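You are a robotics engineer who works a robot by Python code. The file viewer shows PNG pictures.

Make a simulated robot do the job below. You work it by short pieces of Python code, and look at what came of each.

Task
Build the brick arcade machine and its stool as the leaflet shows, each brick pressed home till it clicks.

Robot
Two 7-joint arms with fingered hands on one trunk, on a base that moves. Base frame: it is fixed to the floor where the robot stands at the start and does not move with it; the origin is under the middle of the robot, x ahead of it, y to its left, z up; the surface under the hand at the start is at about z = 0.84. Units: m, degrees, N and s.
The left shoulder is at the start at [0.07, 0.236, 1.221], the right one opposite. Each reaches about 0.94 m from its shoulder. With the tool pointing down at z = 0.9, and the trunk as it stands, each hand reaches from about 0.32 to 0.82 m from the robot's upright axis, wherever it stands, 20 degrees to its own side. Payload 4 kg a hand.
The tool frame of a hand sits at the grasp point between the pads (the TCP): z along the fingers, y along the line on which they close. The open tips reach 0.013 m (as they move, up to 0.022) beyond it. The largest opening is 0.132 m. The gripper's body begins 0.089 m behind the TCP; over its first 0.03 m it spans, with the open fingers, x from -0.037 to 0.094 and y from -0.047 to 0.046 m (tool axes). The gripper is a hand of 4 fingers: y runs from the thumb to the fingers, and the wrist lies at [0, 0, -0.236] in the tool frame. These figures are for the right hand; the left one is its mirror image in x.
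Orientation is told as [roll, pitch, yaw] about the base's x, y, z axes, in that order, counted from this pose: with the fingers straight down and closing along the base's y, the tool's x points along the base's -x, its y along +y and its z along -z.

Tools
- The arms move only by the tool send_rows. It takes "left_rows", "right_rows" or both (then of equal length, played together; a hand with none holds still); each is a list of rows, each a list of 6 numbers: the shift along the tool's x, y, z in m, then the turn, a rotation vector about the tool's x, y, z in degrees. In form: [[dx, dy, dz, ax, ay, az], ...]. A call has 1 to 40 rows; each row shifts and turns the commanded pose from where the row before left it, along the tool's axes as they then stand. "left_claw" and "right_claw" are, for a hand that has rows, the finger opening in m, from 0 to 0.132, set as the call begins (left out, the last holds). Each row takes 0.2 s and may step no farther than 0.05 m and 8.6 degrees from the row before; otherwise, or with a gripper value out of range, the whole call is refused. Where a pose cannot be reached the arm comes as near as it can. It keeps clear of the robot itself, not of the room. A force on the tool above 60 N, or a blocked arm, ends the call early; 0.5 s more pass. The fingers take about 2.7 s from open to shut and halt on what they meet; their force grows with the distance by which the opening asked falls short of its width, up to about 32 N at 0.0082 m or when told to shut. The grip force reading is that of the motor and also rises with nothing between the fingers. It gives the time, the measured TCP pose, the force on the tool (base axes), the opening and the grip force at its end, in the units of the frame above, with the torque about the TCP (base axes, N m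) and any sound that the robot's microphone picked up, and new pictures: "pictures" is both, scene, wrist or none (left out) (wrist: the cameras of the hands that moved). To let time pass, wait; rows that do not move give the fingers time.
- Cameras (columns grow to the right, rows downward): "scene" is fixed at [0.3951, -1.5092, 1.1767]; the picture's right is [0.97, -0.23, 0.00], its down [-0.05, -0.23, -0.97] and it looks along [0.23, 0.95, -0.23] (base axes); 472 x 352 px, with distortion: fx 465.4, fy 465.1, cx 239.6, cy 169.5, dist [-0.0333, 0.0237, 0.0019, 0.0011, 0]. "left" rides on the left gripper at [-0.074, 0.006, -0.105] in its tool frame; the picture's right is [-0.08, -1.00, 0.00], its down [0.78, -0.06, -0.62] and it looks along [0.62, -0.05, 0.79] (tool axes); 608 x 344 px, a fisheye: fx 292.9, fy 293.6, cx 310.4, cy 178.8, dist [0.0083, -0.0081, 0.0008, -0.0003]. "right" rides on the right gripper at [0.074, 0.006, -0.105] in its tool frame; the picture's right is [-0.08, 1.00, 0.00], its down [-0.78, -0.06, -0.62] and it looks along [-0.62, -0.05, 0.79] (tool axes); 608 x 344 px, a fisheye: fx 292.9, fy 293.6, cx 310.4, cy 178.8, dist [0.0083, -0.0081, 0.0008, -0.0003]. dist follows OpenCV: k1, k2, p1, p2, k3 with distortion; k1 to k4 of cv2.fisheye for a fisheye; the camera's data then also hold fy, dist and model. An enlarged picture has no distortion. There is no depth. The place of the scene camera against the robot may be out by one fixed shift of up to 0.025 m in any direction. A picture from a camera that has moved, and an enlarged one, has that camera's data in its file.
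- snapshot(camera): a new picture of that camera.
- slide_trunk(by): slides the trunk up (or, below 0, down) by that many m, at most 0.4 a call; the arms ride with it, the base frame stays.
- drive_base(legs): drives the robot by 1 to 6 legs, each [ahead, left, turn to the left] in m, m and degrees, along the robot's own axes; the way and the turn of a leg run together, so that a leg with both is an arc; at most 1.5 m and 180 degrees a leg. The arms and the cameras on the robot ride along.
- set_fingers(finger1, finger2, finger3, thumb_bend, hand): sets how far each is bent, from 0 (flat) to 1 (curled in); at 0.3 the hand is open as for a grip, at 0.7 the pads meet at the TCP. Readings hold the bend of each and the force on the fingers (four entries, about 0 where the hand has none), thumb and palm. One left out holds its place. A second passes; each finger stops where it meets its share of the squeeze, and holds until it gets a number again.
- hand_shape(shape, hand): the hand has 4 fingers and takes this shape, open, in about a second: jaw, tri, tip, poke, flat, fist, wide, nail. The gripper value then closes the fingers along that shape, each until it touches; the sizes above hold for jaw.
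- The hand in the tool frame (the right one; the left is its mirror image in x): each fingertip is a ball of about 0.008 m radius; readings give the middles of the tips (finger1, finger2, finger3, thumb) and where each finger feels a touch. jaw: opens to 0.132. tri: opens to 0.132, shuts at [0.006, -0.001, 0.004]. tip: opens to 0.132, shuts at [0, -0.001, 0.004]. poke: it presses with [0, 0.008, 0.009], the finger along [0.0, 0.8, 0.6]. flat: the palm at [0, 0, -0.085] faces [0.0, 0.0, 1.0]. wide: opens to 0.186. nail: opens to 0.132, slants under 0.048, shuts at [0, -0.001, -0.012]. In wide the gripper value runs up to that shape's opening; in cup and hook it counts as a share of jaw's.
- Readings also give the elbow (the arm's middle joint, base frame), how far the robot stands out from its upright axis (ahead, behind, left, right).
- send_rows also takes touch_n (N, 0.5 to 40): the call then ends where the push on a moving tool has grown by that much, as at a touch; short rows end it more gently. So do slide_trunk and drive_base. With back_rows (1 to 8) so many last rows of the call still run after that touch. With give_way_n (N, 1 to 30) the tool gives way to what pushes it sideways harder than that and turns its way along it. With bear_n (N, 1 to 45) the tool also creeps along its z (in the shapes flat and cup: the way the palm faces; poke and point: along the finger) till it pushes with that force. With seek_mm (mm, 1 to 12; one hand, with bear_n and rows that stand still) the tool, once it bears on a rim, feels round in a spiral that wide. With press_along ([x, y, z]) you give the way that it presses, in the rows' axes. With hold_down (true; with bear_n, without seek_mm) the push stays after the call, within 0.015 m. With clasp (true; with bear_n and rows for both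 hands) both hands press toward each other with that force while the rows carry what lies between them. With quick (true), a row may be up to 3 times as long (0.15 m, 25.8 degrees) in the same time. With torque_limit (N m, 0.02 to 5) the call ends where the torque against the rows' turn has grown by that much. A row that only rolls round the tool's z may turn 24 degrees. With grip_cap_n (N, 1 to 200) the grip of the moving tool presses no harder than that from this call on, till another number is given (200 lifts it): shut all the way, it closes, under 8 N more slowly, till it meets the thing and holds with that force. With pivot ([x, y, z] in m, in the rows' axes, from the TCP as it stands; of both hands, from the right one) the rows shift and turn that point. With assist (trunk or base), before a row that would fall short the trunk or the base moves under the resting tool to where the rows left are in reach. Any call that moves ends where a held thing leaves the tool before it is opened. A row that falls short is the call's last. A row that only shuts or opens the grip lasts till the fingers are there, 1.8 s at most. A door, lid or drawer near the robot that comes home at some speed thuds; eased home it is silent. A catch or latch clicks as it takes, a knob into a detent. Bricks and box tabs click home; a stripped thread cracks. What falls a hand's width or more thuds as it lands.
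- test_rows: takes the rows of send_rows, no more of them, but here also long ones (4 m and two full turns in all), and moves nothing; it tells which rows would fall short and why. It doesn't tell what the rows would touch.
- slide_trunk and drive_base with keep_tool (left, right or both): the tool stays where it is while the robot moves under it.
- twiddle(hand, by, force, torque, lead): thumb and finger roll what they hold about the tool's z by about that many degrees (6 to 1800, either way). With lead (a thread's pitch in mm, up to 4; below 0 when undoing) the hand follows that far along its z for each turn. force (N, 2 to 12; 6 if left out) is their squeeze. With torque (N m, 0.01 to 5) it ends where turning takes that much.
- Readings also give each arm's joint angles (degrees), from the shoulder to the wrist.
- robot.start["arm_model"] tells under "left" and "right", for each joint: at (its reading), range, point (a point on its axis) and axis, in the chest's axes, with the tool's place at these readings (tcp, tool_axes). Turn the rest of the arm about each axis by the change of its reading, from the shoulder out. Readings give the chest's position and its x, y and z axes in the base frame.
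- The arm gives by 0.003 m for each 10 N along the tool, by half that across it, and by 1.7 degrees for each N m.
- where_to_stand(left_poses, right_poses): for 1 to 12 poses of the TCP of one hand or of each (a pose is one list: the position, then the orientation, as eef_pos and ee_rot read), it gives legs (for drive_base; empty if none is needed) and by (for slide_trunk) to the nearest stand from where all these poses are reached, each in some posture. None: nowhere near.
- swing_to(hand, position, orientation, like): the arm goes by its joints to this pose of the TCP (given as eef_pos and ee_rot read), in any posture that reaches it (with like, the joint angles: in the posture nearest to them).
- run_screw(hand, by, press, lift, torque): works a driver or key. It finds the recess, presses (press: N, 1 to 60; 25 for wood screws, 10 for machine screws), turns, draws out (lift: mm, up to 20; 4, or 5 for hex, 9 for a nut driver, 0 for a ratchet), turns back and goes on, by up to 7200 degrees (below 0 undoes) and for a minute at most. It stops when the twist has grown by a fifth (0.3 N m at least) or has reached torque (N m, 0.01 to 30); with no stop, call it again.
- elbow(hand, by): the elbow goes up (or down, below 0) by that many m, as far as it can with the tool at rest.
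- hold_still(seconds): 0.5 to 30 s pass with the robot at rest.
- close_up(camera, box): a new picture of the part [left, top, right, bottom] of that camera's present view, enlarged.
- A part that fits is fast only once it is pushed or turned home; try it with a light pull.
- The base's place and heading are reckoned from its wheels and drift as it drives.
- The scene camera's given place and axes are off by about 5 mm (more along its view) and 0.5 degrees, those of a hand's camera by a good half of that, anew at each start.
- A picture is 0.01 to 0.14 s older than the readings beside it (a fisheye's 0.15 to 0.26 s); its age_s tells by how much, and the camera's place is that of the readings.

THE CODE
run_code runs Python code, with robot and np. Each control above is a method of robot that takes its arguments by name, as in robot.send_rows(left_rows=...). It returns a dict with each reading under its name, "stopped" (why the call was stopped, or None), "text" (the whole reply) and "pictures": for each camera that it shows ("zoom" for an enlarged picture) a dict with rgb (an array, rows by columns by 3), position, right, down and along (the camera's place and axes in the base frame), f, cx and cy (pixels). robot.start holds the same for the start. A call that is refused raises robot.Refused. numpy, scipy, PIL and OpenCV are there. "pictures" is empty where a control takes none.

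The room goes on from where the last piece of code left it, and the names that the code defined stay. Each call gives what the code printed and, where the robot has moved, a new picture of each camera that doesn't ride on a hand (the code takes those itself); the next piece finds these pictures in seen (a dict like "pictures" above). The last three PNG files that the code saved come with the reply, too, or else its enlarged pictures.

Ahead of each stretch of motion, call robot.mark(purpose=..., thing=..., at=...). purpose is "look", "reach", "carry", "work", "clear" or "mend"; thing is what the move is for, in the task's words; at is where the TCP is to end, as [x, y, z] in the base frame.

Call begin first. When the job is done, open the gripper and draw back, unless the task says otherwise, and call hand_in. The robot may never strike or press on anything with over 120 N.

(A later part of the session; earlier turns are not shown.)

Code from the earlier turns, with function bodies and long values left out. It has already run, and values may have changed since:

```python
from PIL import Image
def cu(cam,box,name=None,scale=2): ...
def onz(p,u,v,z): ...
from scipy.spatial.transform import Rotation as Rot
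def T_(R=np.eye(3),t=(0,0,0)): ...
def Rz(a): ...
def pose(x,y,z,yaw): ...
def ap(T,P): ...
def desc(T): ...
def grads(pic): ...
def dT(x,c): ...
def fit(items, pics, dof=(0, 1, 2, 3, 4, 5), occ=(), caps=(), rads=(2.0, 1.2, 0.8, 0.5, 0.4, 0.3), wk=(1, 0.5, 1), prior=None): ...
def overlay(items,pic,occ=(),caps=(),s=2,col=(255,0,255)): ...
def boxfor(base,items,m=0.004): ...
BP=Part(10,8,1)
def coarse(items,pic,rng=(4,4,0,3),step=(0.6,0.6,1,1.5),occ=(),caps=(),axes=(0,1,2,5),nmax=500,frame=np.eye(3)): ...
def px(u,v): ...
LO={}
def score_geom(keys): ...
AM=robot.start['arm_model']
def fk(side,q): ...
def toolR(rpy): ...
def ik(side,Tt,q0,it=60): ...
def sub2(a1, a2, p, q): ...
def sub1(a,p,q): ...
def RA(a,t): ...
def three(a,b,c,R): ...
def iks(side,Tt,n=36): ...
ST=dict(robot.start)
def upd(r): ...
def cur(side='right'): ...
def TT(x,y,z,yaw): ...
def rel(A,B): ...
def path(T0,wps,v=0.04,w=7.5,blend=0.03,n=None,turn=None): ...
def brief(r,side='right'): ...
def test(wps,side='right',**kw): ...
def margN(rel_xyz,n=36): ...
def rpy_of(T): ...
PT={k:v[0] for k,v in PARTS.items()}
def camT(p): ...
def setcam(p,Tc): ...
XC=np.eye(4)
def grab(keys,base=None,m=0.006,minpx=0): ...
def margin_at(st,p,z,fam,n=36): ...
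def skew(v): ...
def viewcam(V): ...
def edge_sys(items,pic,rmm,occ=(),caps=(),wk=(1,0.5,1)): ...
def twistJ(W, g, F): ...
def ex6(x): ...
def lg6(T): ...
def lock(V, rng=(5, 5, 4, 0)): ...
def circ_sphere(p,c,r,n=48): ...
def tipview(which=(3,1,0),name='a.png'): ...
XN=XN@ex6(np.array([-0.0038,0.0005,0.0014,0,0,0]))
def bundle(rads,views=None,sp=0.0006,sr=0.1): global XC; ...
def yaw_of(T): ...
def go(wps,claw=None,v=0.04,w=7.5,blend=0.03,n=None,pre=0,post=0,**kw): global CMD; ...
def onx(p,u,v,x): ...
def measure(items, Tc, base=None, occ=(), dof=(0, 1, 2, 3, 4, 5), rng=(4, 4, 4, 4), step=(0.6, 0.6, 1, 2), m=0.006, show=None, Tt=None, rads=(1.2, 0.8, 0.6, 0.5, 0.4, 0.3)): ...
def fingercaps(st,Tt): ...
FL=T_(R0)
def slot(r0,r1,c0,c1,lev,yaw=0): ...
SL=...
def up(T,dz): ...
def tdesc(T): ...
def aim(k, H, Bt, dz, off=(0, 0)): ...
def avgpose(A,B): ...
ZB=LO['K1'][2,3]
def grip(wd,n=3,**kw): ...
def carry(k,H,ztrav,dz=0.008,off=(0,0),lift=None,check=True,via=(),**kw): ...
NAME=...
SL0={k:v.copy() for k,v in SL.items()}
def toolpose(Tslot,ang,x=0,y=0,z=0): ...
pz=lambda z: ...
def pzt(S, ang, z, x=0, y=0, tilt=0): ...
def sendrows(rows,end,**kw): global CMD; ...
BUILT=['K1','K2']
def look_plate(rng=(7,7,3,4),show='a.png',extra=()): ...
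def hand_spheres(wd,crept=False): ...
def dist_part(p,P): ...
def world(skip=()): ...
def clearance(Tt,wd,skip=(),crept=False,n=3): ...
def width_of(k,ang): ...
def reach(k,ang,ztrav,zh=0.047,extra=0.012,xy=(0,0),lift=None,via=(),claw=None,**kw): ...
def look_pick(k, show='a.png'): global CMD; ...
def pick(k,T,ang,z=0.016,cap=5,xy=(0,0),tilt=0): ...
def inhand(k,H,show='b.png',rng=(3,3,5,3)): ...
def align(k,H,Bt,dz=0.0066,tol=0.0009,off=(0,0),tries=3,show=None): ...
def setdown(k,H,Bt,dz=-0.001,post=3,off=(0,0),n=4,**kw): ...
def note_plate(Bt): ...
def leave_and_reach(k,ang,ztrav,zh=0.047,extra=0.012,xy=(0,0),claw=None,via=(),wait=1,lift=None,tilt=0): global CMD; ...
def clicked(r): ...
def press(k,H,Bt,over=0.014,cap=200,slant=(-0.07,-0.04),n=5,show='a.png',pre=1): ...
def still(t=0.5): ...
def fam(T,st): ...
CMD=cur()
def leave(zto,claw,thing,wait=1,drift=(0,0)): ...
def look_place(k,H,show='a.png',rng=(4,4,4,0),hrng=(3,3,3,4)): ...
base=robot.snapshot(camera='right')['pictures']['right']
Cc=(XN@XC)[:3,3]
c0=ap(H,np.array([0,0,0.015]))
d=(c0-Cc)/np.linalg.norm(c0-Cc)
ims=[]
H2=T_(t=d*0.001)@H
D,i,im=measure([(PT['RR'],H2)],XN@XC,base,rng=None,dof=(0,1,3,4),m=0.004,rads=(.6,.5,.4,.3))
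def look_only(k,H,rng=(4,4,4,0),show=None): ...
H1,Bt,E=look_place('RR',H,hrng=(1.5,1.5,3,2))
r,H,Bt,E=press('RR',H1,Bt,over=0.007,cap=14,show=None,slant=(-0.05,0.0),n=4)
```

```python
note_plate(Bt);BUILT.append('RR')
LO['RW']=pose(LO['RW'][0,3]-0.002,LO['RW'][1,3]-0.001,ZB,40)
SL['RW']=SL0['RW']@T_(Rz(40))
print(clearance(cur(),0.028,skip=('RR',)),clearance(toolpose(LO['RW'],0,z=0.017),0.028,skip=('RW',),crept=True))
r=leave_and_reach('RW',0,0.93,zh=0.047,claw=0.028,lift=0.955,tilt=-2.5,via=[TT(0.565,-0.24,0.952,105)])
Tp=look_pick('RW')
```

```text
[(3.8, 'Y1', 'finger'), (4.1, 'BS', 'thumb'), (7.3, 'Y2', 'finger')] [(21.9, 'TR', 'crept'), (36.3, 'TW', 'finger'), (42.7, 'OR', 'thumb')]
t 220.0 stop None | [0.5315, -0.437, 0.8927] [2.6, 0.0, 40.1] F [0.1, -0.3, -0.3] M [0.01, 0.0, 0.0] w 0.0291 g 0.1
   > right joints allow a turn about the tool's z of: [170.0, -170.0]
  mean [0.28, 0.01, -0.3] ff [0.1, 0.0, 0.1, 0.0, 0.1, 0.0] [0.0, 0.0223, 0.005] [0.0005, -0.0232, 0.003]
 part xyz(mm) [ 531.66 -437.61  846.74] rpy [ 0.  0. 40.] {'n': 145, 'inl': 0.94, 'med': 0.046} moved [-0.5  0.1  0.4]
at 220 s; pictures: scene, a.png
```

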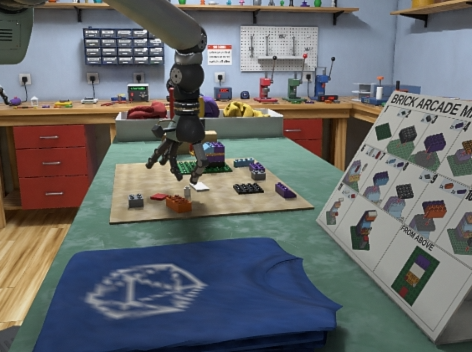

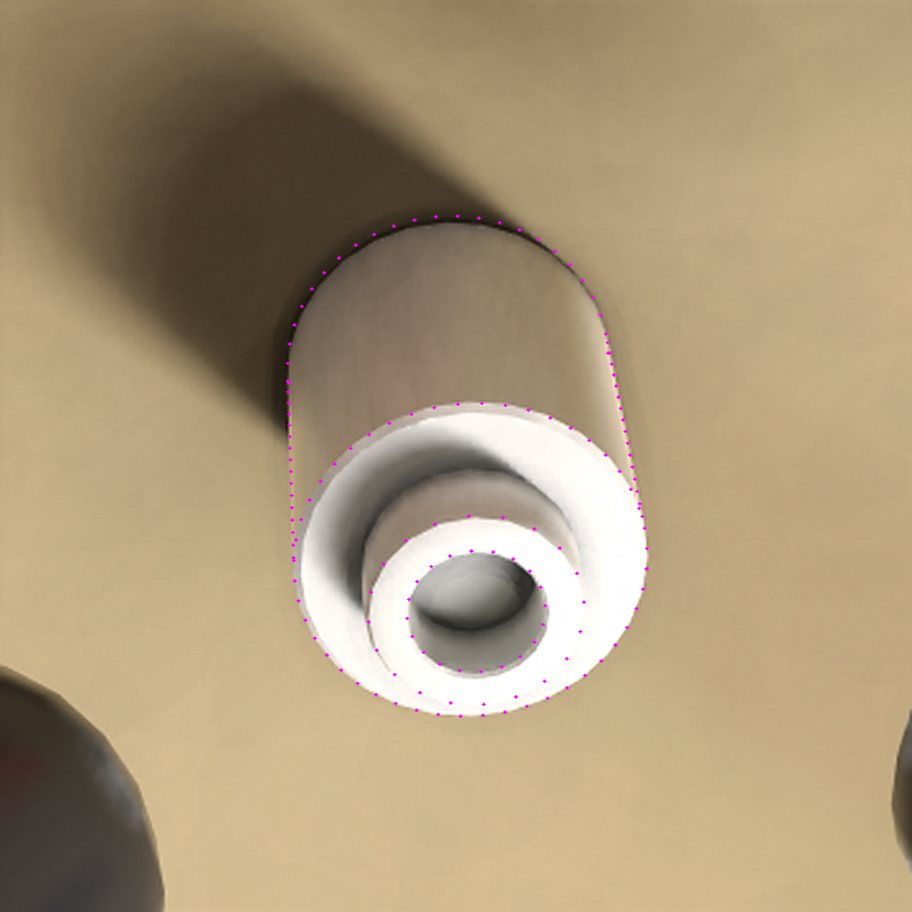

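```python
LO['RW']=Tp
g=pzt(Tp,0,0.0178,0,0,-2.5)
r=go([g],v=0.013,post=2)
H=inhand('RW',np.linalg.inv(CMD)@Tp,rng=(3,3,3,0),show=None)
c=ap(H,np.array([0,0,0.013]));print(c)
if abs(c[0])<0.0015 and abs(c[1])<0.002:
    r=grip(0.0,n=1,grip_cap_n=5)
    H=inhand('RW',H,rng=(2,2,1,0))
```

```text
t 221.3 stop None | [0.5316, -0.4396, 0.8651] [2.7, 0.1, 40.0] F [0.6, 0.6, 0.1] M [0.02, -0.01, -0.01] w 0.0291 g 0.0
   > right joints allow a turn about the tool's z of: [170.0, -170.0]
 in hand xyz(mm) [  1.07  -0.17 -16.93] rpy [-2.42 -1.25 -0.  ] {'n': 146, 'inl': 0.97, 'med': 0.047}
[-0.0008  0.0004  0.0039]
t 222.6 stop None | [0.5318, -0.4394, 0.8655] [2.7, 0.0, 40.0] F [0.9, -0.9, 0.2] M [-0.01, 0.0, 0.01] w 0.0127 g 5.5
   > right joints allow a turn about the tool's z of: [170.0, -170.0]
  mean [-0.15, -0.17, 0.37] ff [0.0, 3.4, 0.1, 0.0, 3.3, 0.0] [[0.0224, 0.1, -0.0096], [-0.0002, 0.0124, 0.0052], [-0.023, 0.1012, -0.0111], [-0.0001, -0.0179, 0.0022]] [None, [-0.0002, 0.0068, 0.0056], None, [-0.0009, -0.0106, 0.0039]]
 in hand xyz(mm) [  0.76  -1.44 -17.45] rpy [-2.51 -1.26 -0.  ] {'n': 112, 'inl': 0.96, 'med': 0.045}
at 223 s; pictures: scene, b.png
```

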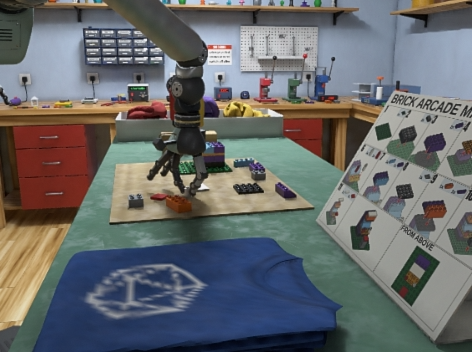

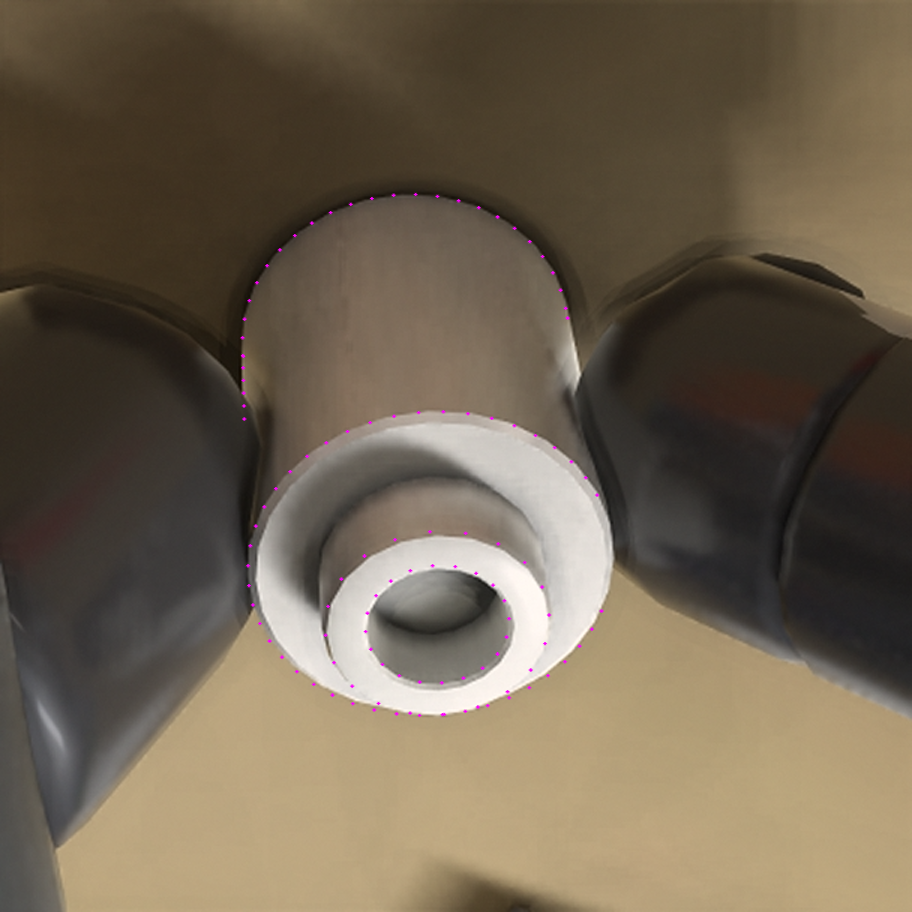

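```python
H=H@T_(Rot.from_euler('y',0.7,degrees=True).as_matrix(),(0.0002,0,-0.0005))
goal=LO['BP']@SL['RW']@T_(t=(0,0,0.012))@np.linalg.inv(H);print(clearance(goal,0.013,skip=('RW',),crept=True))
r=carry('RW',H,0.945,dz=0.012,lift=0.91,off=(-0.001,0))
H1,Bt,E=look_place('RW',H,rng=(6,6,4,0))
```

```text
[(7.6, 'BS', 'thumb'), (14.1, 'Y2', 'thumb'), (20.5, 'Y1', 'finger')]
t 224.2 stop stopped in row 6 (right hand): the held thing left the tool; the commanded pose is now the measured one | [0.5511, -0.3439, 0.9239] [2.6, -0.1, 40.1] F [0.0, -1.1, 0.1] M [0.01, -0.02, -0.01] w 0.0002 g 0.0
   > right joints allow a turn about the tool's z of: [150.0, -190.0]
   > stopped in row 6 (right hand): the held thing left the tool; the commanded pose is now the measured one
 in hand xyz(mm) [ -2.43   0.77 -18.42] rpy [-4.21  0.25 -0.04] {'n': 69, 'inl': 0.16, 'med': 0.024}
 plate xyz(mm) [ 607.24 -167.48  846.19] rpy [0.   0.16 0.67] {'n': 1589, 'inl': 0.6, 'med': 0.088}
 brick vs slot xyz(mm) [-126.25  -92.52    7.98] rpy [-1.72  0.03 -0.6 ]
Traceback (most recent call last):
  File "code122", line 4, in <module>
    H1,Bt,E=look_place('RW',H,rng=(6,6,4,0))
            ~~~~~~~~~~^^^^^^^^^^^^^^^^^^^^^^
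  File "code116", line 12, in look_place
    assert i2['inl']>0.6 and i1['inl']>0.6,'bad fit'
           ^^^^^^^^^^^^^^^^^^^^^^^^^^^^^^^
AssertionError: bad fit
at 224 s; pictures: scene, a.png
```

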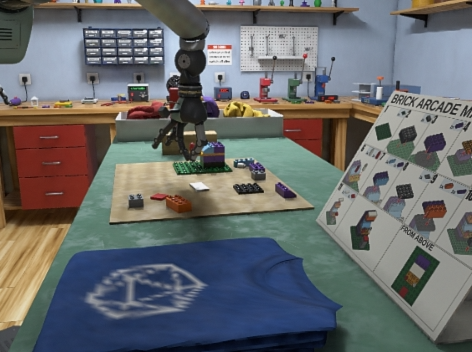

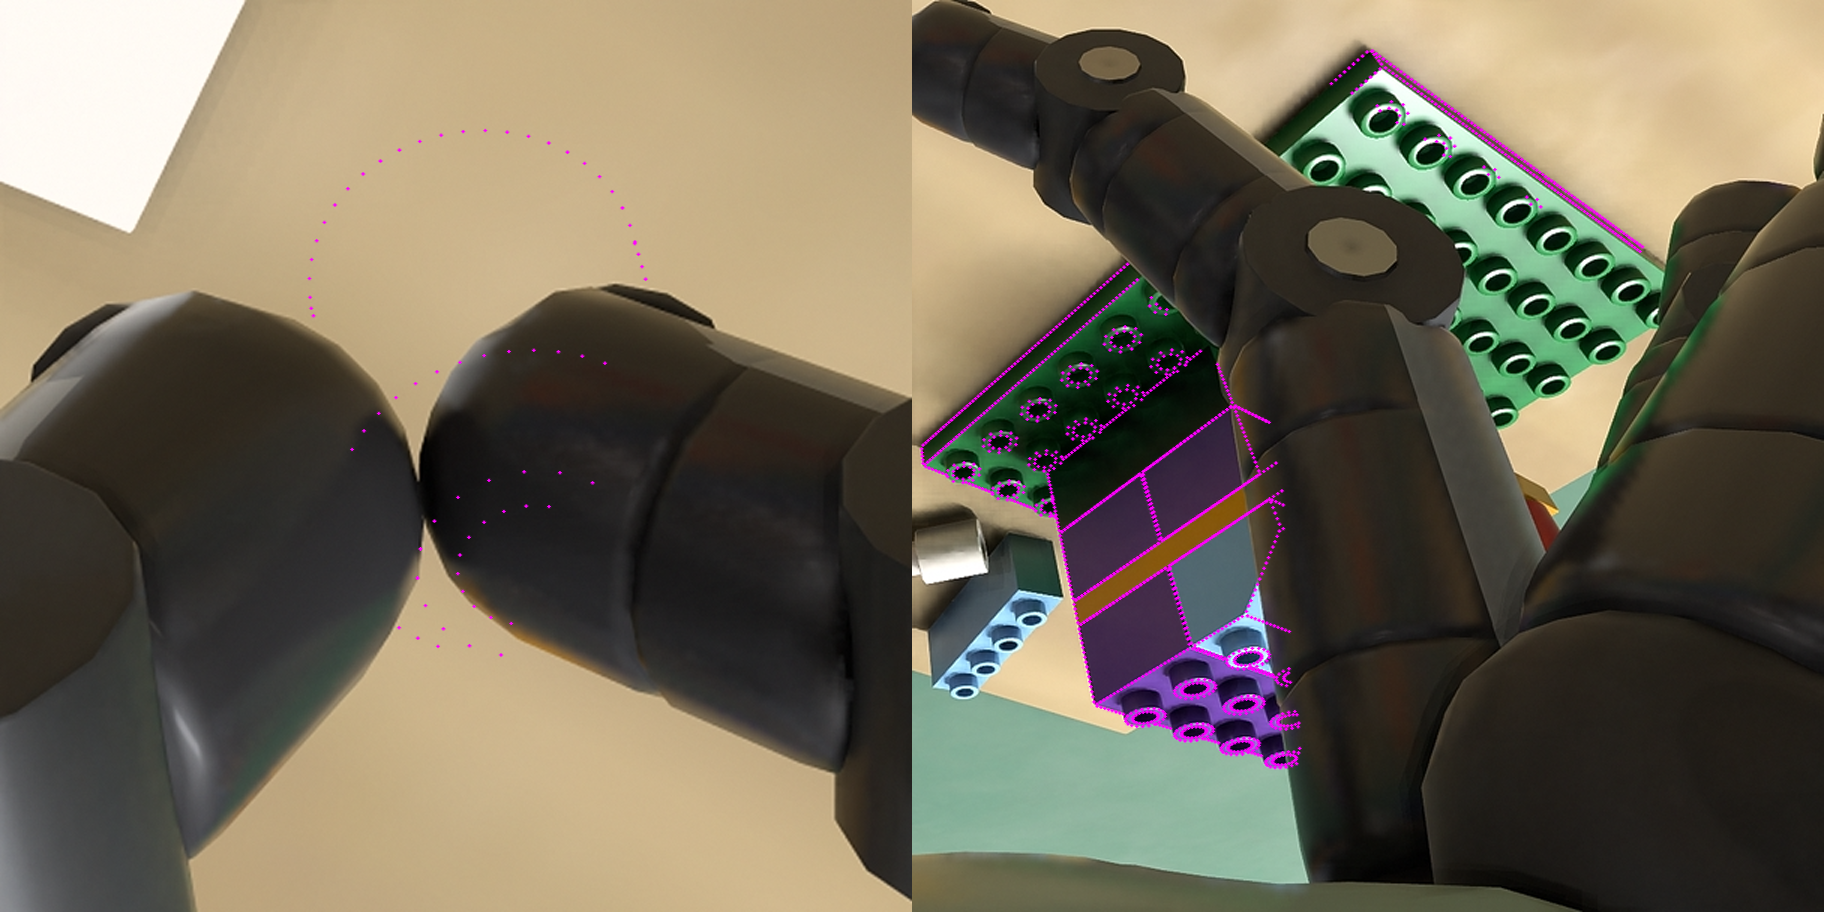

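```python
robot.mark(purpose='mend',thing=NAME['RW'],at=cur()[:3,3].tolist())
r=still(0.5)
pr=robot.snapshot(camera='right')['pictures']['right'];Image.fromarray(pr['rgb']).resize((1216,688),Image.LANCZOS).save('a.png')
zs=cu('scene',[205,135,284,194],'b.png',2)
zr=cu('right',[290,230,400,340],'c.png',1.5)
```

```text
[0.5509, -0.3441, 0.9241] [0.32, 0.36, -0.36] w 0.0002 g 4.9 [0.0, 0.1, 0.0, 0.0, 0.1, 0.0] [[0.0235, 0.0978, -0.0083], [-0.0003, 0.0049, 0.0044], [-0.0237, 0.0961, -0.0075], [0.0003, -0.0091, 0.004]] None
at 225 s; pictures: scene, a.png, b.png, c.png
```

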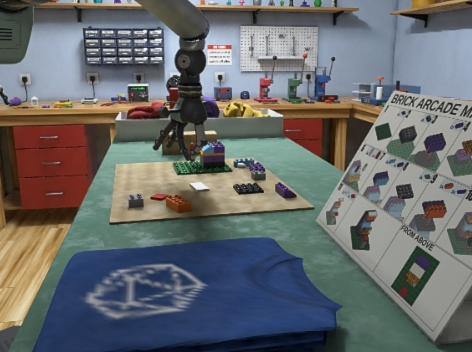

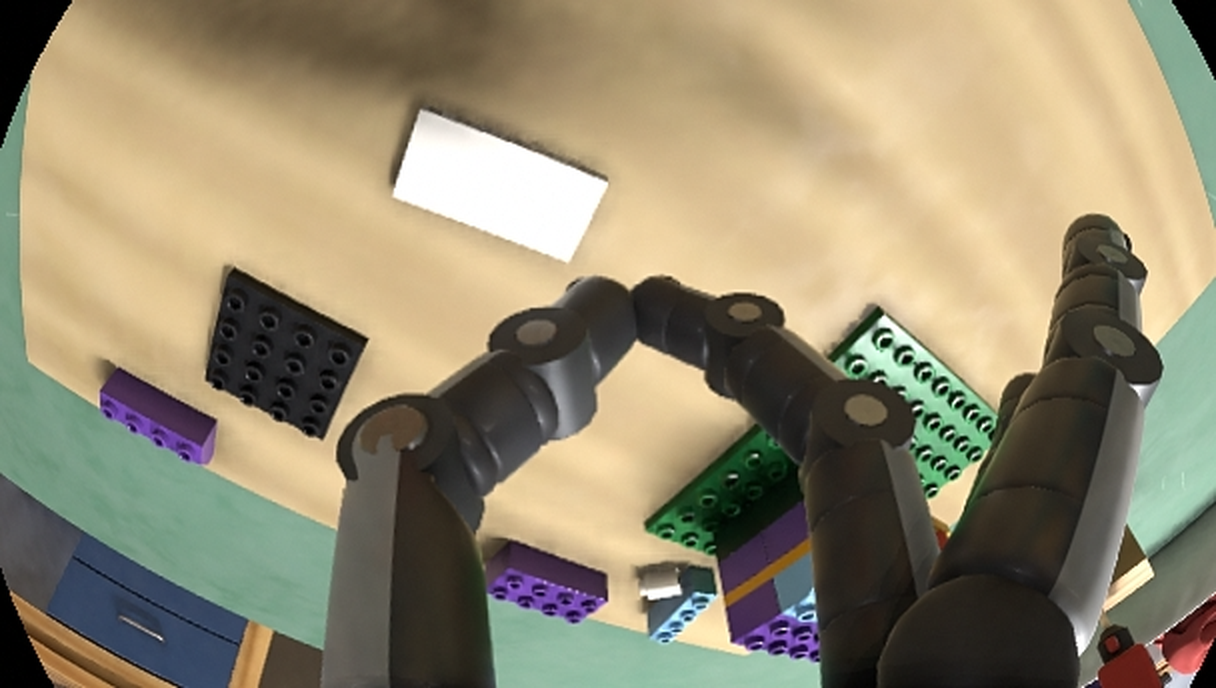

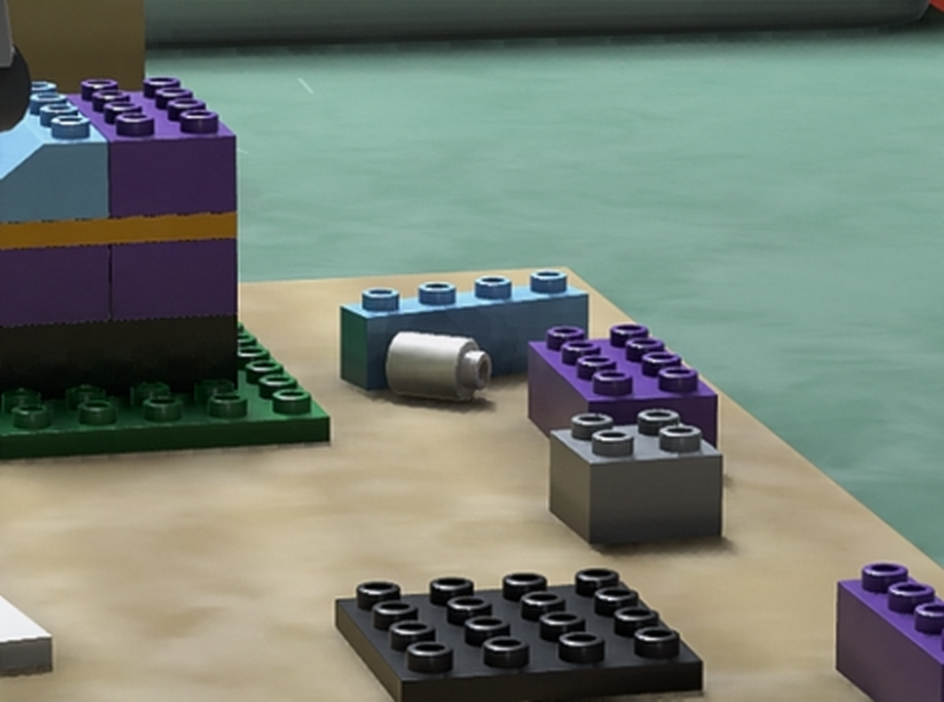

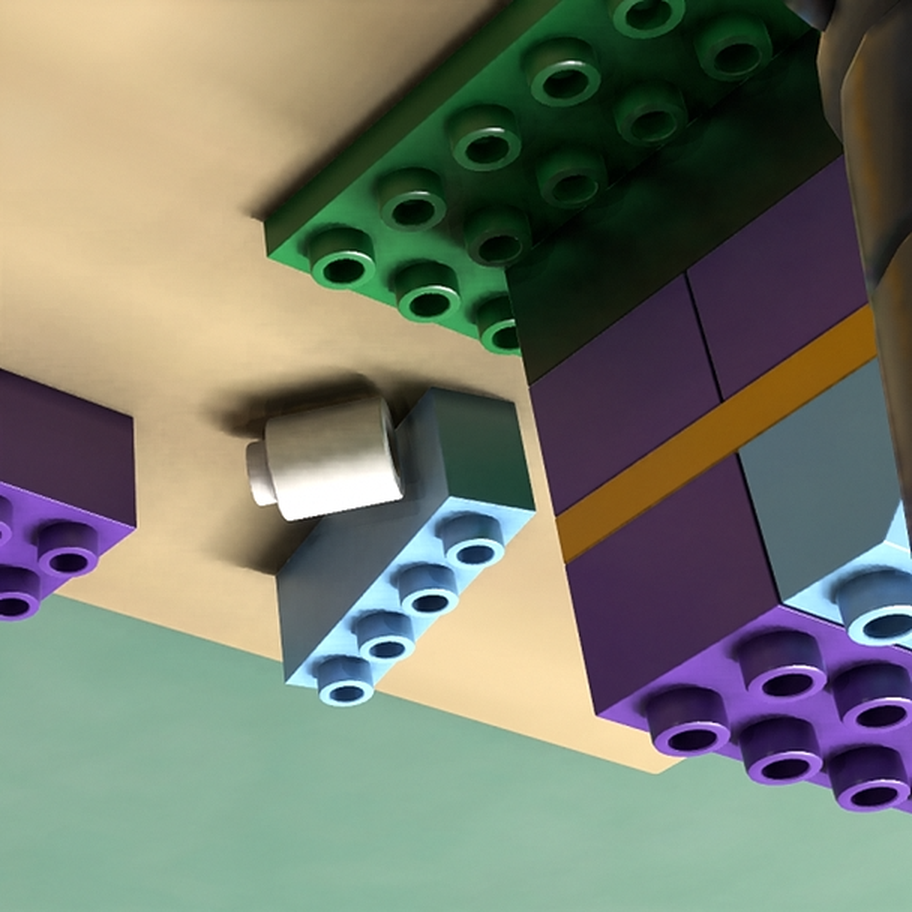

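```python
CMD=cur()
Tc=CMD@XN@XC;z=setcam(zr,Tc)
A=onz(z,394/1.5,447/1.5,ZB+0.0077);B=onz(z,257/1.5,472/1.5,ZB+0.0077);print(A,B,np.linalg.norm(A-B),np.degrees(np.arctan2(*(B-A)[1::-1])))
def lying(c,yaw): return pose(c[0],c[1],ZB+0.0077,yaw)@T_(Rot.from_euler('y',90,degrees=True).as_matrix())
TL=lying(A,np.degrees(np.arctan2(*(B-A)[1::-1])))
D,i,im=measure([(PT['RW'],TL)],Tc,dof=(0,1,5),rng=(3,3,0,8),step=(.6,.6,1,2),m=0.012);TL=D@TL;print(TL[:3,3],TL[:3,2],i)
D,i,im2=measure([(PT['B1'],LO['B1'])],Tc,dof=(0,1,5),rng=(7,7,0,8),step=(.7,.7,1,2),m=0.012,occ=[(PT['RW'],TL)]);print(desc(D@LO['B1']),i);B1m=D@LO['B1']
Image.fromarray(np.hstack([im,im2])).save('a.png')
print('board corner',onz(z,657/1.5,773/1.5,ZB),onz(z,60/1.5,597/1.5,ZB))
zz=cu('scene',[150,20,230,160],'b.png',2)
```

```text
[ 0.7154 -0.1849  0.854 ] [ 0.7327 -0.1996  0.854 ] 0.02268824244015932 -40.28206311851244
[ 0.7155 -0.1852  0.854 ] [ 0.784  -0.6207  0.    ] {'n': 119, 'inl': 0.72, 'med': 0.055}
xyz(mm) [ 736.47 -167.57  846.32] rpy [  0.     0.   -76.62] {'n': 354, 'inl': 0.95, 'med': 0.048}
board corner [ 0.7939 -0.0486  0.8463] [ 0.795  -0.1969  0.8463]
at 225 s; pictures: a.png, b.png
```

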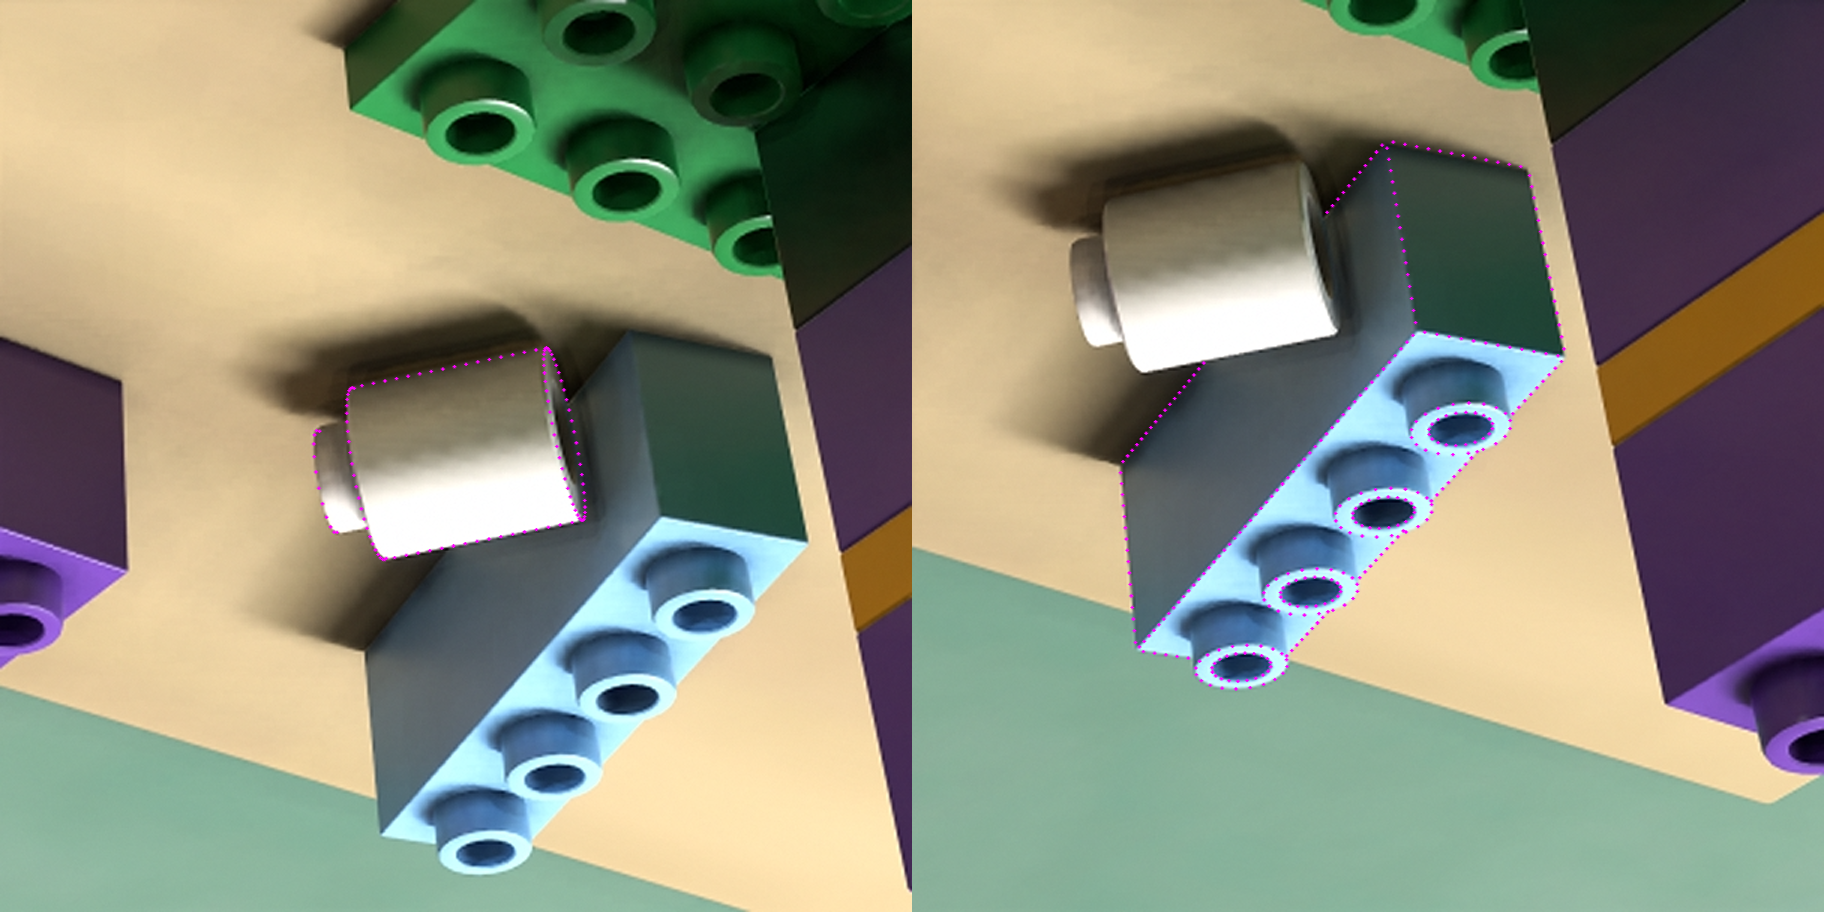

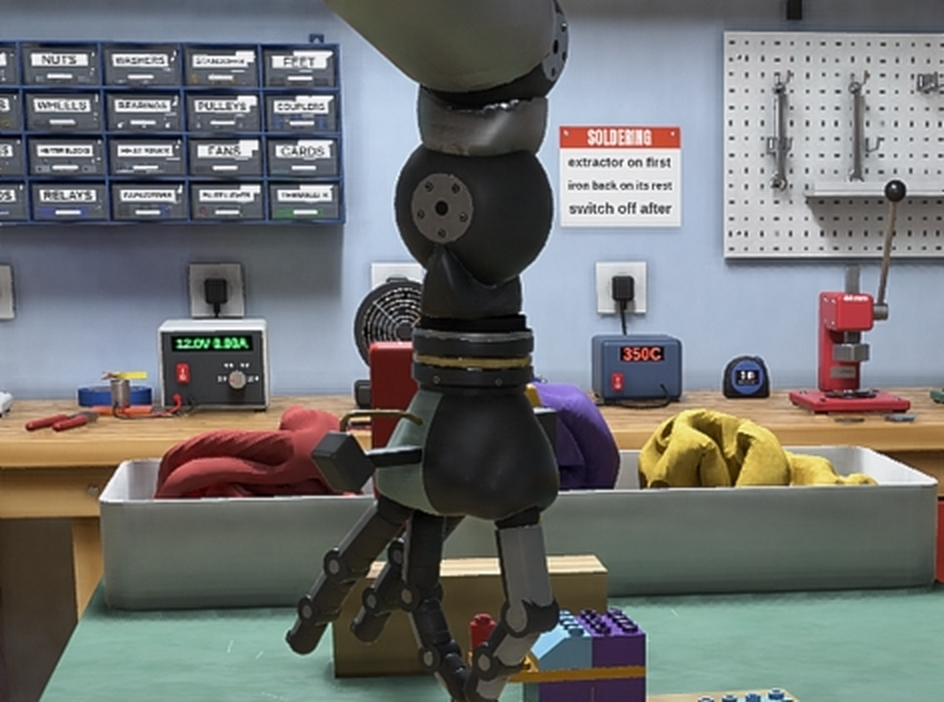

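```python
LO['B1']=pose(B1m[0,3],B1m[1,3],ZB,yaw_of(B1m));LO['RW']=TL
m=AM['right'];Tt0=T_(np.array(m['tool_axes']).T,m['tcp'])
print(np.round(ap(np.linalg.inv(Tt0),np.array(m['point'])),3));print(np.round(np.array(m['axis'])@Tt0[:3,:3],2))
print(ST['right_joint angles'],ST['chest position'])
Sg=LO['BP']@SL0['RW']
def horiz(p,az,dip=0):
    zv=np.array([np.cos(np.radians(az))*np.cos(np.radians(dip)),np.sin(np.radians(az))*np.cos(np.radians(dip)),-np.sin(np.radians(dip))])
    yv=np.array([np.sin(np.radians(az)),-np.cos(np.radians(az)),0]);xv=np.cross(yv,zv);return T_(np.stack([xv,yv,zv],1),p)
def allik(T,trunk=0.1215,n=48):
    C=pose(0.0013,-0.1381,1.221+trunk,30.7);return [(round(s[0]),np.round(s[1]).astype(int).tolist(),np.round(ap(C,s[2]),2).tolist()) for s in iks('right',np.linalg.inv(C)@T,n=n)]
for az in(30,45,60):
    T=horiz(Sg[:3,3]+np.array([0,0,0.012]),az)
    for tr in(0.1215,0.0):
        o=allik(T,tr);print(az,tr,len(o),o[:2])
print(allik(TT(0.723,-0.191,0.853,142))[:3])
```

```text
[[ 0.34   0.159 -0.143]
 [ 0.34   0.086 -0.143]
 [ 0.321  0.01  -0.211]
 [ 0.244 -0.157 -0.374]
 [ 0.039  0.022 -0.3  ]
 [ 0.     0.    -0.236]
 [-0.     0.    -0.181]]
[[-0.   -1.    0.  ]
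 [ 0.96 -0.   -0.28]
 [-0.19 -0.73 -0.66]
 [ 0.26  0.61 -0.75]
 [-0.71 -0.4  -0.58]
 [-0.49  0.87  0.  ]
 [-0.    0.    1.  ]]
[96.7, 84.6, -117.3, 112.9, -69.8, -4.8, 17.4] [-0.0005, -0.1402, 1.3413]
30 0.1215 22 [(42, [-24, 38, -8, 100, 23, 9, 127], [0.22, -0.53, 1.08]), (42, [-21, 43, -15, 100, 29, 6, 130], [0.24, -0.54, 1.09])]
30 0.0 22 [(20, [42, 74, -92, 124, 62, -31, 138], [0.42, -0.54, 1.13]), (20, [18, 74, -65, 124, 56, -27, 137], [0.39, -0.56, 1.11])]
45 0.1215 26 [(42, [-24, 42, -4, 95, 8, 23, 130], [0.23, -0.54, 1.09]), (41, [-25, 37, 3, 95, 1, 24, 125], [0.21, -0.53, 1.08])]
45 0.0 22 [(25, [-31, 66, -3, 119, 24, -1, 145], [0.3, -0.6, 1.08]), (25, [-34, 60, 3, 119, 17, 2, 142], [0.27, -0.6, 1.06])]
60 0.1215 22 [(45, [-21, 41, 4, 86, -15, 38, 121], [0.24, -0.54, 1.09]), (44, [-22, 31, 15, 86, -34, 35, 109], [0.21, -0.51, 1.06])]
60 0.0 19 [(34, [-32, 40, 24, 110, -24, 23, 130], [0.2, -0.56, 0.99]), (34, [-30, 34, 27, 110, -32, 23, 126], [0.19, -0.54, 0.97])]
[(24, [85, 38, -123, 58, -57, 15, -86], [0.52, -0.32, 1.3]), (22, [82, 40, -114, 58, -62, 10, -90], [0.52, -0.34, 1.29]), (19, [35, 15, 23, 58, -16, -96, 148], [0.42, -0.28, 1.09])]
at 225 s; pictures: none, as the robot has not moved
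```

```python
Pk=TT(0.723,-0.191,0.853,142)
for az in(35,45,55):
    Tg=horiz(Sg[:3,3]+np.array([0,0,0.012]),az)
    wps=[up(CMD,0.03),up(Pk,0.1),Pk,up(Pk,0.13),horiz((0.64,-0.24,1.0),az+40,60),horiz((0.57,-0.23,0.97),az+10,25),up(Tg,0.04),Tg]
    seq=[CMD]+wps
    r=robot.test_rows(right_rows=[rel(a,b) for a,b in zip(seq[:-1],seq[1:])]);print(az,r['text'],list(r.keys()))
print(np.round(Pk[:3,:3],2),np.round(horiz((0,0,0),52,90)[:3,:3],2))
```

```text
35 right hand would fall short: row 5, 6, 7, 8 (row 5: joint 3, 7 at its end (1 is at the shoulder); short by 0.02 m and 24.0 degrees; another posture of the arm reaches the last pose; with assist the robot looks for a place from which the rows are in reach)
right fingertips at the last pose, as now bent (base frame): [[0.634, -0.275, 0.932], [0.592, -0.193, 0.909], [0.634, -0.274, 0.886], [0.583, -0.182, 0.909]] ['stopped', 'text', 'right hand would fall short', 'right fingertips at the last pose, as now bent (base frame)', 'pictures']
45 right hand would fall short: row 5, 6, 7, 8 (row 5: joint 3, 7 at its end (1 is at the shoulder); short by 0.026 m and 32.0 degrees; another posture of the arm reaches the last pose; with assist the robot looks for a place from which the rows are in reach)
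right fingertips at the last pose, as now bent (base frame): [[0.648, -0.266, 0.932], [0.592, -0.191, 0.909], [0.648, -0.264, 0.886], [0.581, -0.182, 0.909]] ['stopped', 'text', 'right hand would fall short', 'right fingertips at the last pose, as now bent (base frame)', 'pictures']
55 right hand would fall short: row 5, 6, 7, 8 (row 5: joint 3, 7 at its end (1 is at the shoulder); short by 0.031 m and 42.0 degrees; another posture of the arm reaches the last pose; with assist the robot looks for a place from which the rows are in reach)
right fingertips at the last pose, as now bent (base frame): [[0.66, -0.253, 0.932], [0.592, -0.19, 0.909], [0.659, -0.252, 0.886], [0.58, -0.183, 0.909]] ['stopped', 'text', 'right hand would fall short', 'right fingertips at the last pose, as now bent (base frame)', 'pictures']
[[ 0.79 -0.62  0.  ]
 [-0.62 -0.79  0.  ]
 [ 0.    0.   -1.  ]] [[ 0.62  0.79  0.  ]
 [ 0.79 -0.62  0.  ]
 [ 0.    0.   -1.  ]]
at 225 s; pictures: scene
```

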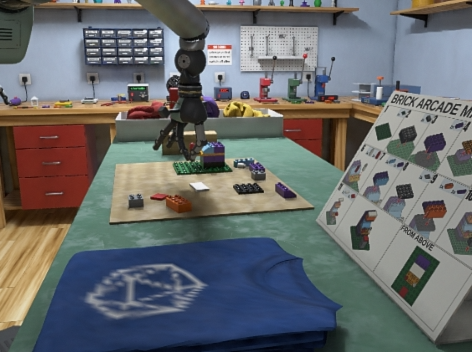

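```python
for az in(40,50):
  for name,mid in dict(A=[horiz((0.66,-0.26,0.99),240,90),horiz((0.64,-0.27,1.0),160,85),horiz((0.62,-0.26,1.0),100,60),horiz((0.58,-0.23,0.98),60,25)],
                       B=[horiz((0.66,-0.26,0.99),240,90),horiz((0.64,-0.27,1.0),160,85),horiz((0.62,-0.26,1.0),100,40),horiz((0.58,-0.23,0.98),70,10)]).items():
    Tg=horiz(Sg[:3,3]+np.array([0,0,0.012]),az)
    wps=[up(CMD,0.03),up(Pk,0.1),Pk,up(Pk,0.11),*mid,up(Tg,0.04),Tg]
    seq=[CMD]+wps
    r=robot.test_rows(right_rows=[rel(a,b) for a,b in zip(seq[:-1],seq[1:])]);print(az,name,r['text'])
C=pose(0.0,-0.14,1.3413,30.7);q=np.array(ST['right_joint angles'])
for T in wps:
    q,e,mg=ik('right',np.linalg.inv(C)@T,q);Tf,pts,axs=fk('right',q);print(np.round(q),round(e,4),round(mg),np.round(ap(C,pts[3:6]),3).tolist())
```

```text
40 A every row is in reach
right fingertips at the last pose, as now bent (base frame): [[0.641, -0.271, 0.932], [0.592, -0.192, 0.909], [0.641, -0.269, 0.886], [0.582, -0.182, 0.909]]
40 B every row is in reach
right fingertips at the last pose, as now bent (base frame): [[0.641, -0.271, 0.932], [0.592, -0.192, 0.909], [0.641, -0.269, 0.886], [0.582, -0.182, 0.909]]
50 A every row is in reach
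right fingertips at the last pose, as now bent (base frame): [[0.654, -0.26, 0.932], [0.592, -0.191, 0.909], [0.654, -0.258, 0.886], [0.58, -0.183, 0.909]]
50 B every row is in reach
right fingertips at the last pose, as now bent (base frame): [[0.654, -0.26, 0.932], [0.592, -0.191, 0.909], [0.654, -0.258, 0.886], [0.58, -0.183, 0.909]]
[ 77.  86. -91. 114. -77.  -4.  18.] 0.0 7 [[0.398, -0.576, 1.33], [0.565, -0.357, 1.268], [0.558, -0.352, 1.19]]
[  93.   46. -111.   68.  -73.    9.  -88.] 0.0 11 [[0.519, -0.373, 1.344], [0.713, -0.184, 1.267], [0.723, -0.191, 1.189]]
[  77.   42. -103.   57.  -67.    4.  -95.] 0.0 17 [[0.516, -0.351, 1.275], [0.719, -0.188, 1.168], [0.723, -0.191, 1.089]]
[  94.   47. -112.   69.  -73.   10.  -88.] 0.0 11 [[0.519, -0.374, 1.351], [0.712, -0.183, 1.277], [0.723, -0.191, 1.199]]
[ 100.   64. -112.   92.  -77.    4.   -1.] 0.0 7 [[0.483, -0.472, 1.364], [0.655, -0.257, 1.305], [0.66, -0.26, 1.226]]
[ 103.   66. -114.   93.  -79.   10.   77.] 0.0 5 [[0.476, -0.483, 1.369], [0.655, -0.272, 1.314], [0.659, -0.277, 1.235]]
[ 61.  87. -82.  91. -44.  43. 124.] 0.0 40 [[0.391, -0.581, 1.323], [0.625, -0.459, 1.223], [0.651, -0.438, 1.152]]
[ 17.  88. -82. 103.  45.  29. 158.] 0.0 39 [[0.368, -0.596, 1.3], [0.445, -0.498, 1.047], [0.5, -0.449, 1.021]]
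[-14.  67. -51. 103.  52.  15. 145.] 0.0 32 [[0.32, -0.584, 1.185], [0.371, -0.42, 0.961], [0.433, -0.373, 0.95]]
[-25.  53. -28.  97.  35.  25. 137.] 0.0 41 [[0.256, -0.575, 1.133], [0.369, -0.412, 0.932], [0.433, -0.373, 0.91]]
at 225 s; pictures: scene
```

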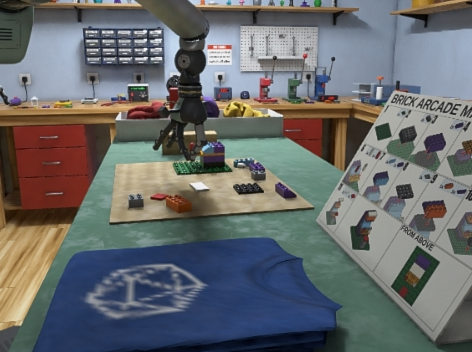

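```python
for y in(0.008,0.012,0.016,0.02):
    T=pzt(LO['B1'],90,0.016,0,y)
    print(y,clearance(T,0.026,skip=('B1',),n=3),clearance(T,0.012,skip=('B1',),crept=True,n=3))
B1n=pose(0.748,-0.105,ZB,-76.6)
old=LO['B1'];LO['B1']=B1n
print('set',clearance(pzt(B1n,90,0.016,0,0.014),0.026,skip=('B1',)),'later pick',clearance(pzt(B1n,0,0.016),0.076,skip=('B1',)),clearance(pzt(B1n,0,0.016),0.058,skip=('B1',),crept=True))
print('round pick',clearance(TT(0.723,-0.191,ZB+0.013,142),0.03,skip=('RW',),n=4))
LO['B1']=old
print(robot.test_rows(right_rows=path(CMD,[up(CMD,0.03),up(pzt(old,90,0.05,0,0.014),0.05),pzt(old,90,0.016,0,0.014),pzt(B1n,90,0.016,0,0.014),pzt(B1n,90,0.06,0,0.014)]))['text'])
print(robot.test_rows(right_rows=path(CMD,[pzt(B1n,0,0.11),pzt(B1n,0,0.016)]))['text'])
```

```text
0.008 [(5.5, 'RW', 'thumb'), (11.3, 'P4', 'thumb'), (31.7, 'BP', 'spare')] [(6.9, 'RW', 'thumb'), (11.5, 'BP', 'crept'), (16.0, 'P4', 'thumb')]
0.012 [(9.5, 'RW', 'thumb'), (12.2, 'P4', 'thumb'), (33.5, 'BP', 'spare')] [(10.5, 'RW', 'thumb'), (15.0, 'BP', 'crept'), (16.9, 'P4', 'thumb')]
0.016 [(13.0, 'P4', 'thumb'), (13.4, 'RW', 'thumb'), (34.3, 'P3', 'cam')] [(14.2, 'RW', 'thumb'), (17.7, 'P4', 'thumb'), (18.7, 'BP', 'crept')]
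0.02 [(13.9, 'P4', 'thumb'), (17.4, 'RW', 'thumb'), (35.1, 'P3', 'cam')] [(18.0, 'RW', 'thumb'), (18.5, 'P4', 'thumb'), (22.5, 'BP', 'crept')]
set [(43.3, 'P3', 'cam'), (58.2, 'BS', 'cam'), (58.2, 'RW', 'thumb')] later pick [(5.1, 'BP', 'thumb'), (13.2, 'P3', 'thumb'), (15.3, 'Y1', 'thumb')] [(13.0, 'BP', 'thumb'), (13.6, 'P3', 'thumb'), (16.7, 'Y1', 'thumb')]
round pick [(8.7, 'BP', 'finger'), (12.6, 'P3', 'spare'), (24.0, 'Y2', 'spare'), (24.7, 'K1', 'finger')]
every row is in reach
right fingertips at the last pose, as now bent (base frame): [[0.716, -0.012, 0.914], [0.76, -0.096, 0.901], [0.761, -0.002, 0.913], [0.763, -0.11, 0.902]]
every row is in reach
right fingertips at the last pose, as now bent (base frame): [[0.836, -0.059, 0.87], [0.752, -0.103, 0.857], [0.846, -0.104, 0.869], [0.739, -0.106, 0.858]]
at 225 s; pictures: scene
```

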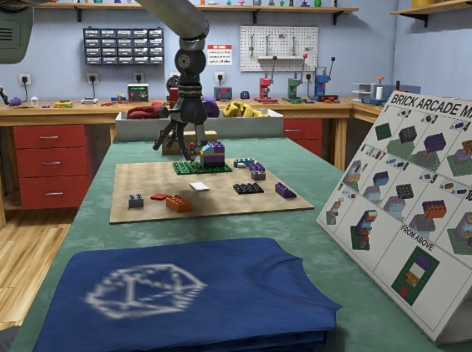

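```python
T=pzt(LO['B1'],90,0.05,0,0.012);c=T.copy();c[2,3]=0.955
robot.mark(purpose='mend',thing=NAME['B1'],at=pzt(LO['B1'],90,0.016,0,0.012)[:3,3].tolist())
wps=[TT(0.6,-0.3,0.957,33),c,T]
r=go(wps,claw=0.027,post=3)
Tp=look_pick('B1')
D,i,im=measure([(PT['RW'],LO['RW'])],CMD@XN@XC,dof=(0,1,5),rng=(4,4,0,8),step=(.6,.6,1,2),m=0.012,show='b.png');print((D@LO['RW'])[:3,3],(D@LO['RW'])[:3,2],i)
```

```text
t 228.2 stop None | [0.748, -0.1624, 0.8974] [-0.1, 0.1, 13.6] F [0.3, 0.7, -0.6] M [0.01, 0.0, -0.01] w 0.0269 g 0.0
   > right joints allow a turn about the tool's z of: [150.0, -220.0]
 part xyz(mm) [ 737.09 -166.07  846.59] rpy [  0.     0.   -76.45] {'n': 339, 'inl': 0.94, 'med': 0.053} moved [0.6 1.5 0.3]
[ 0.716 -0.184  0.854] [ 0.7844 -0.6203  0.    ] {'n': 119, 'inl': 0.72, 'med': 0.055}
at 228 s; pictures: scene, a.png, b.png
```

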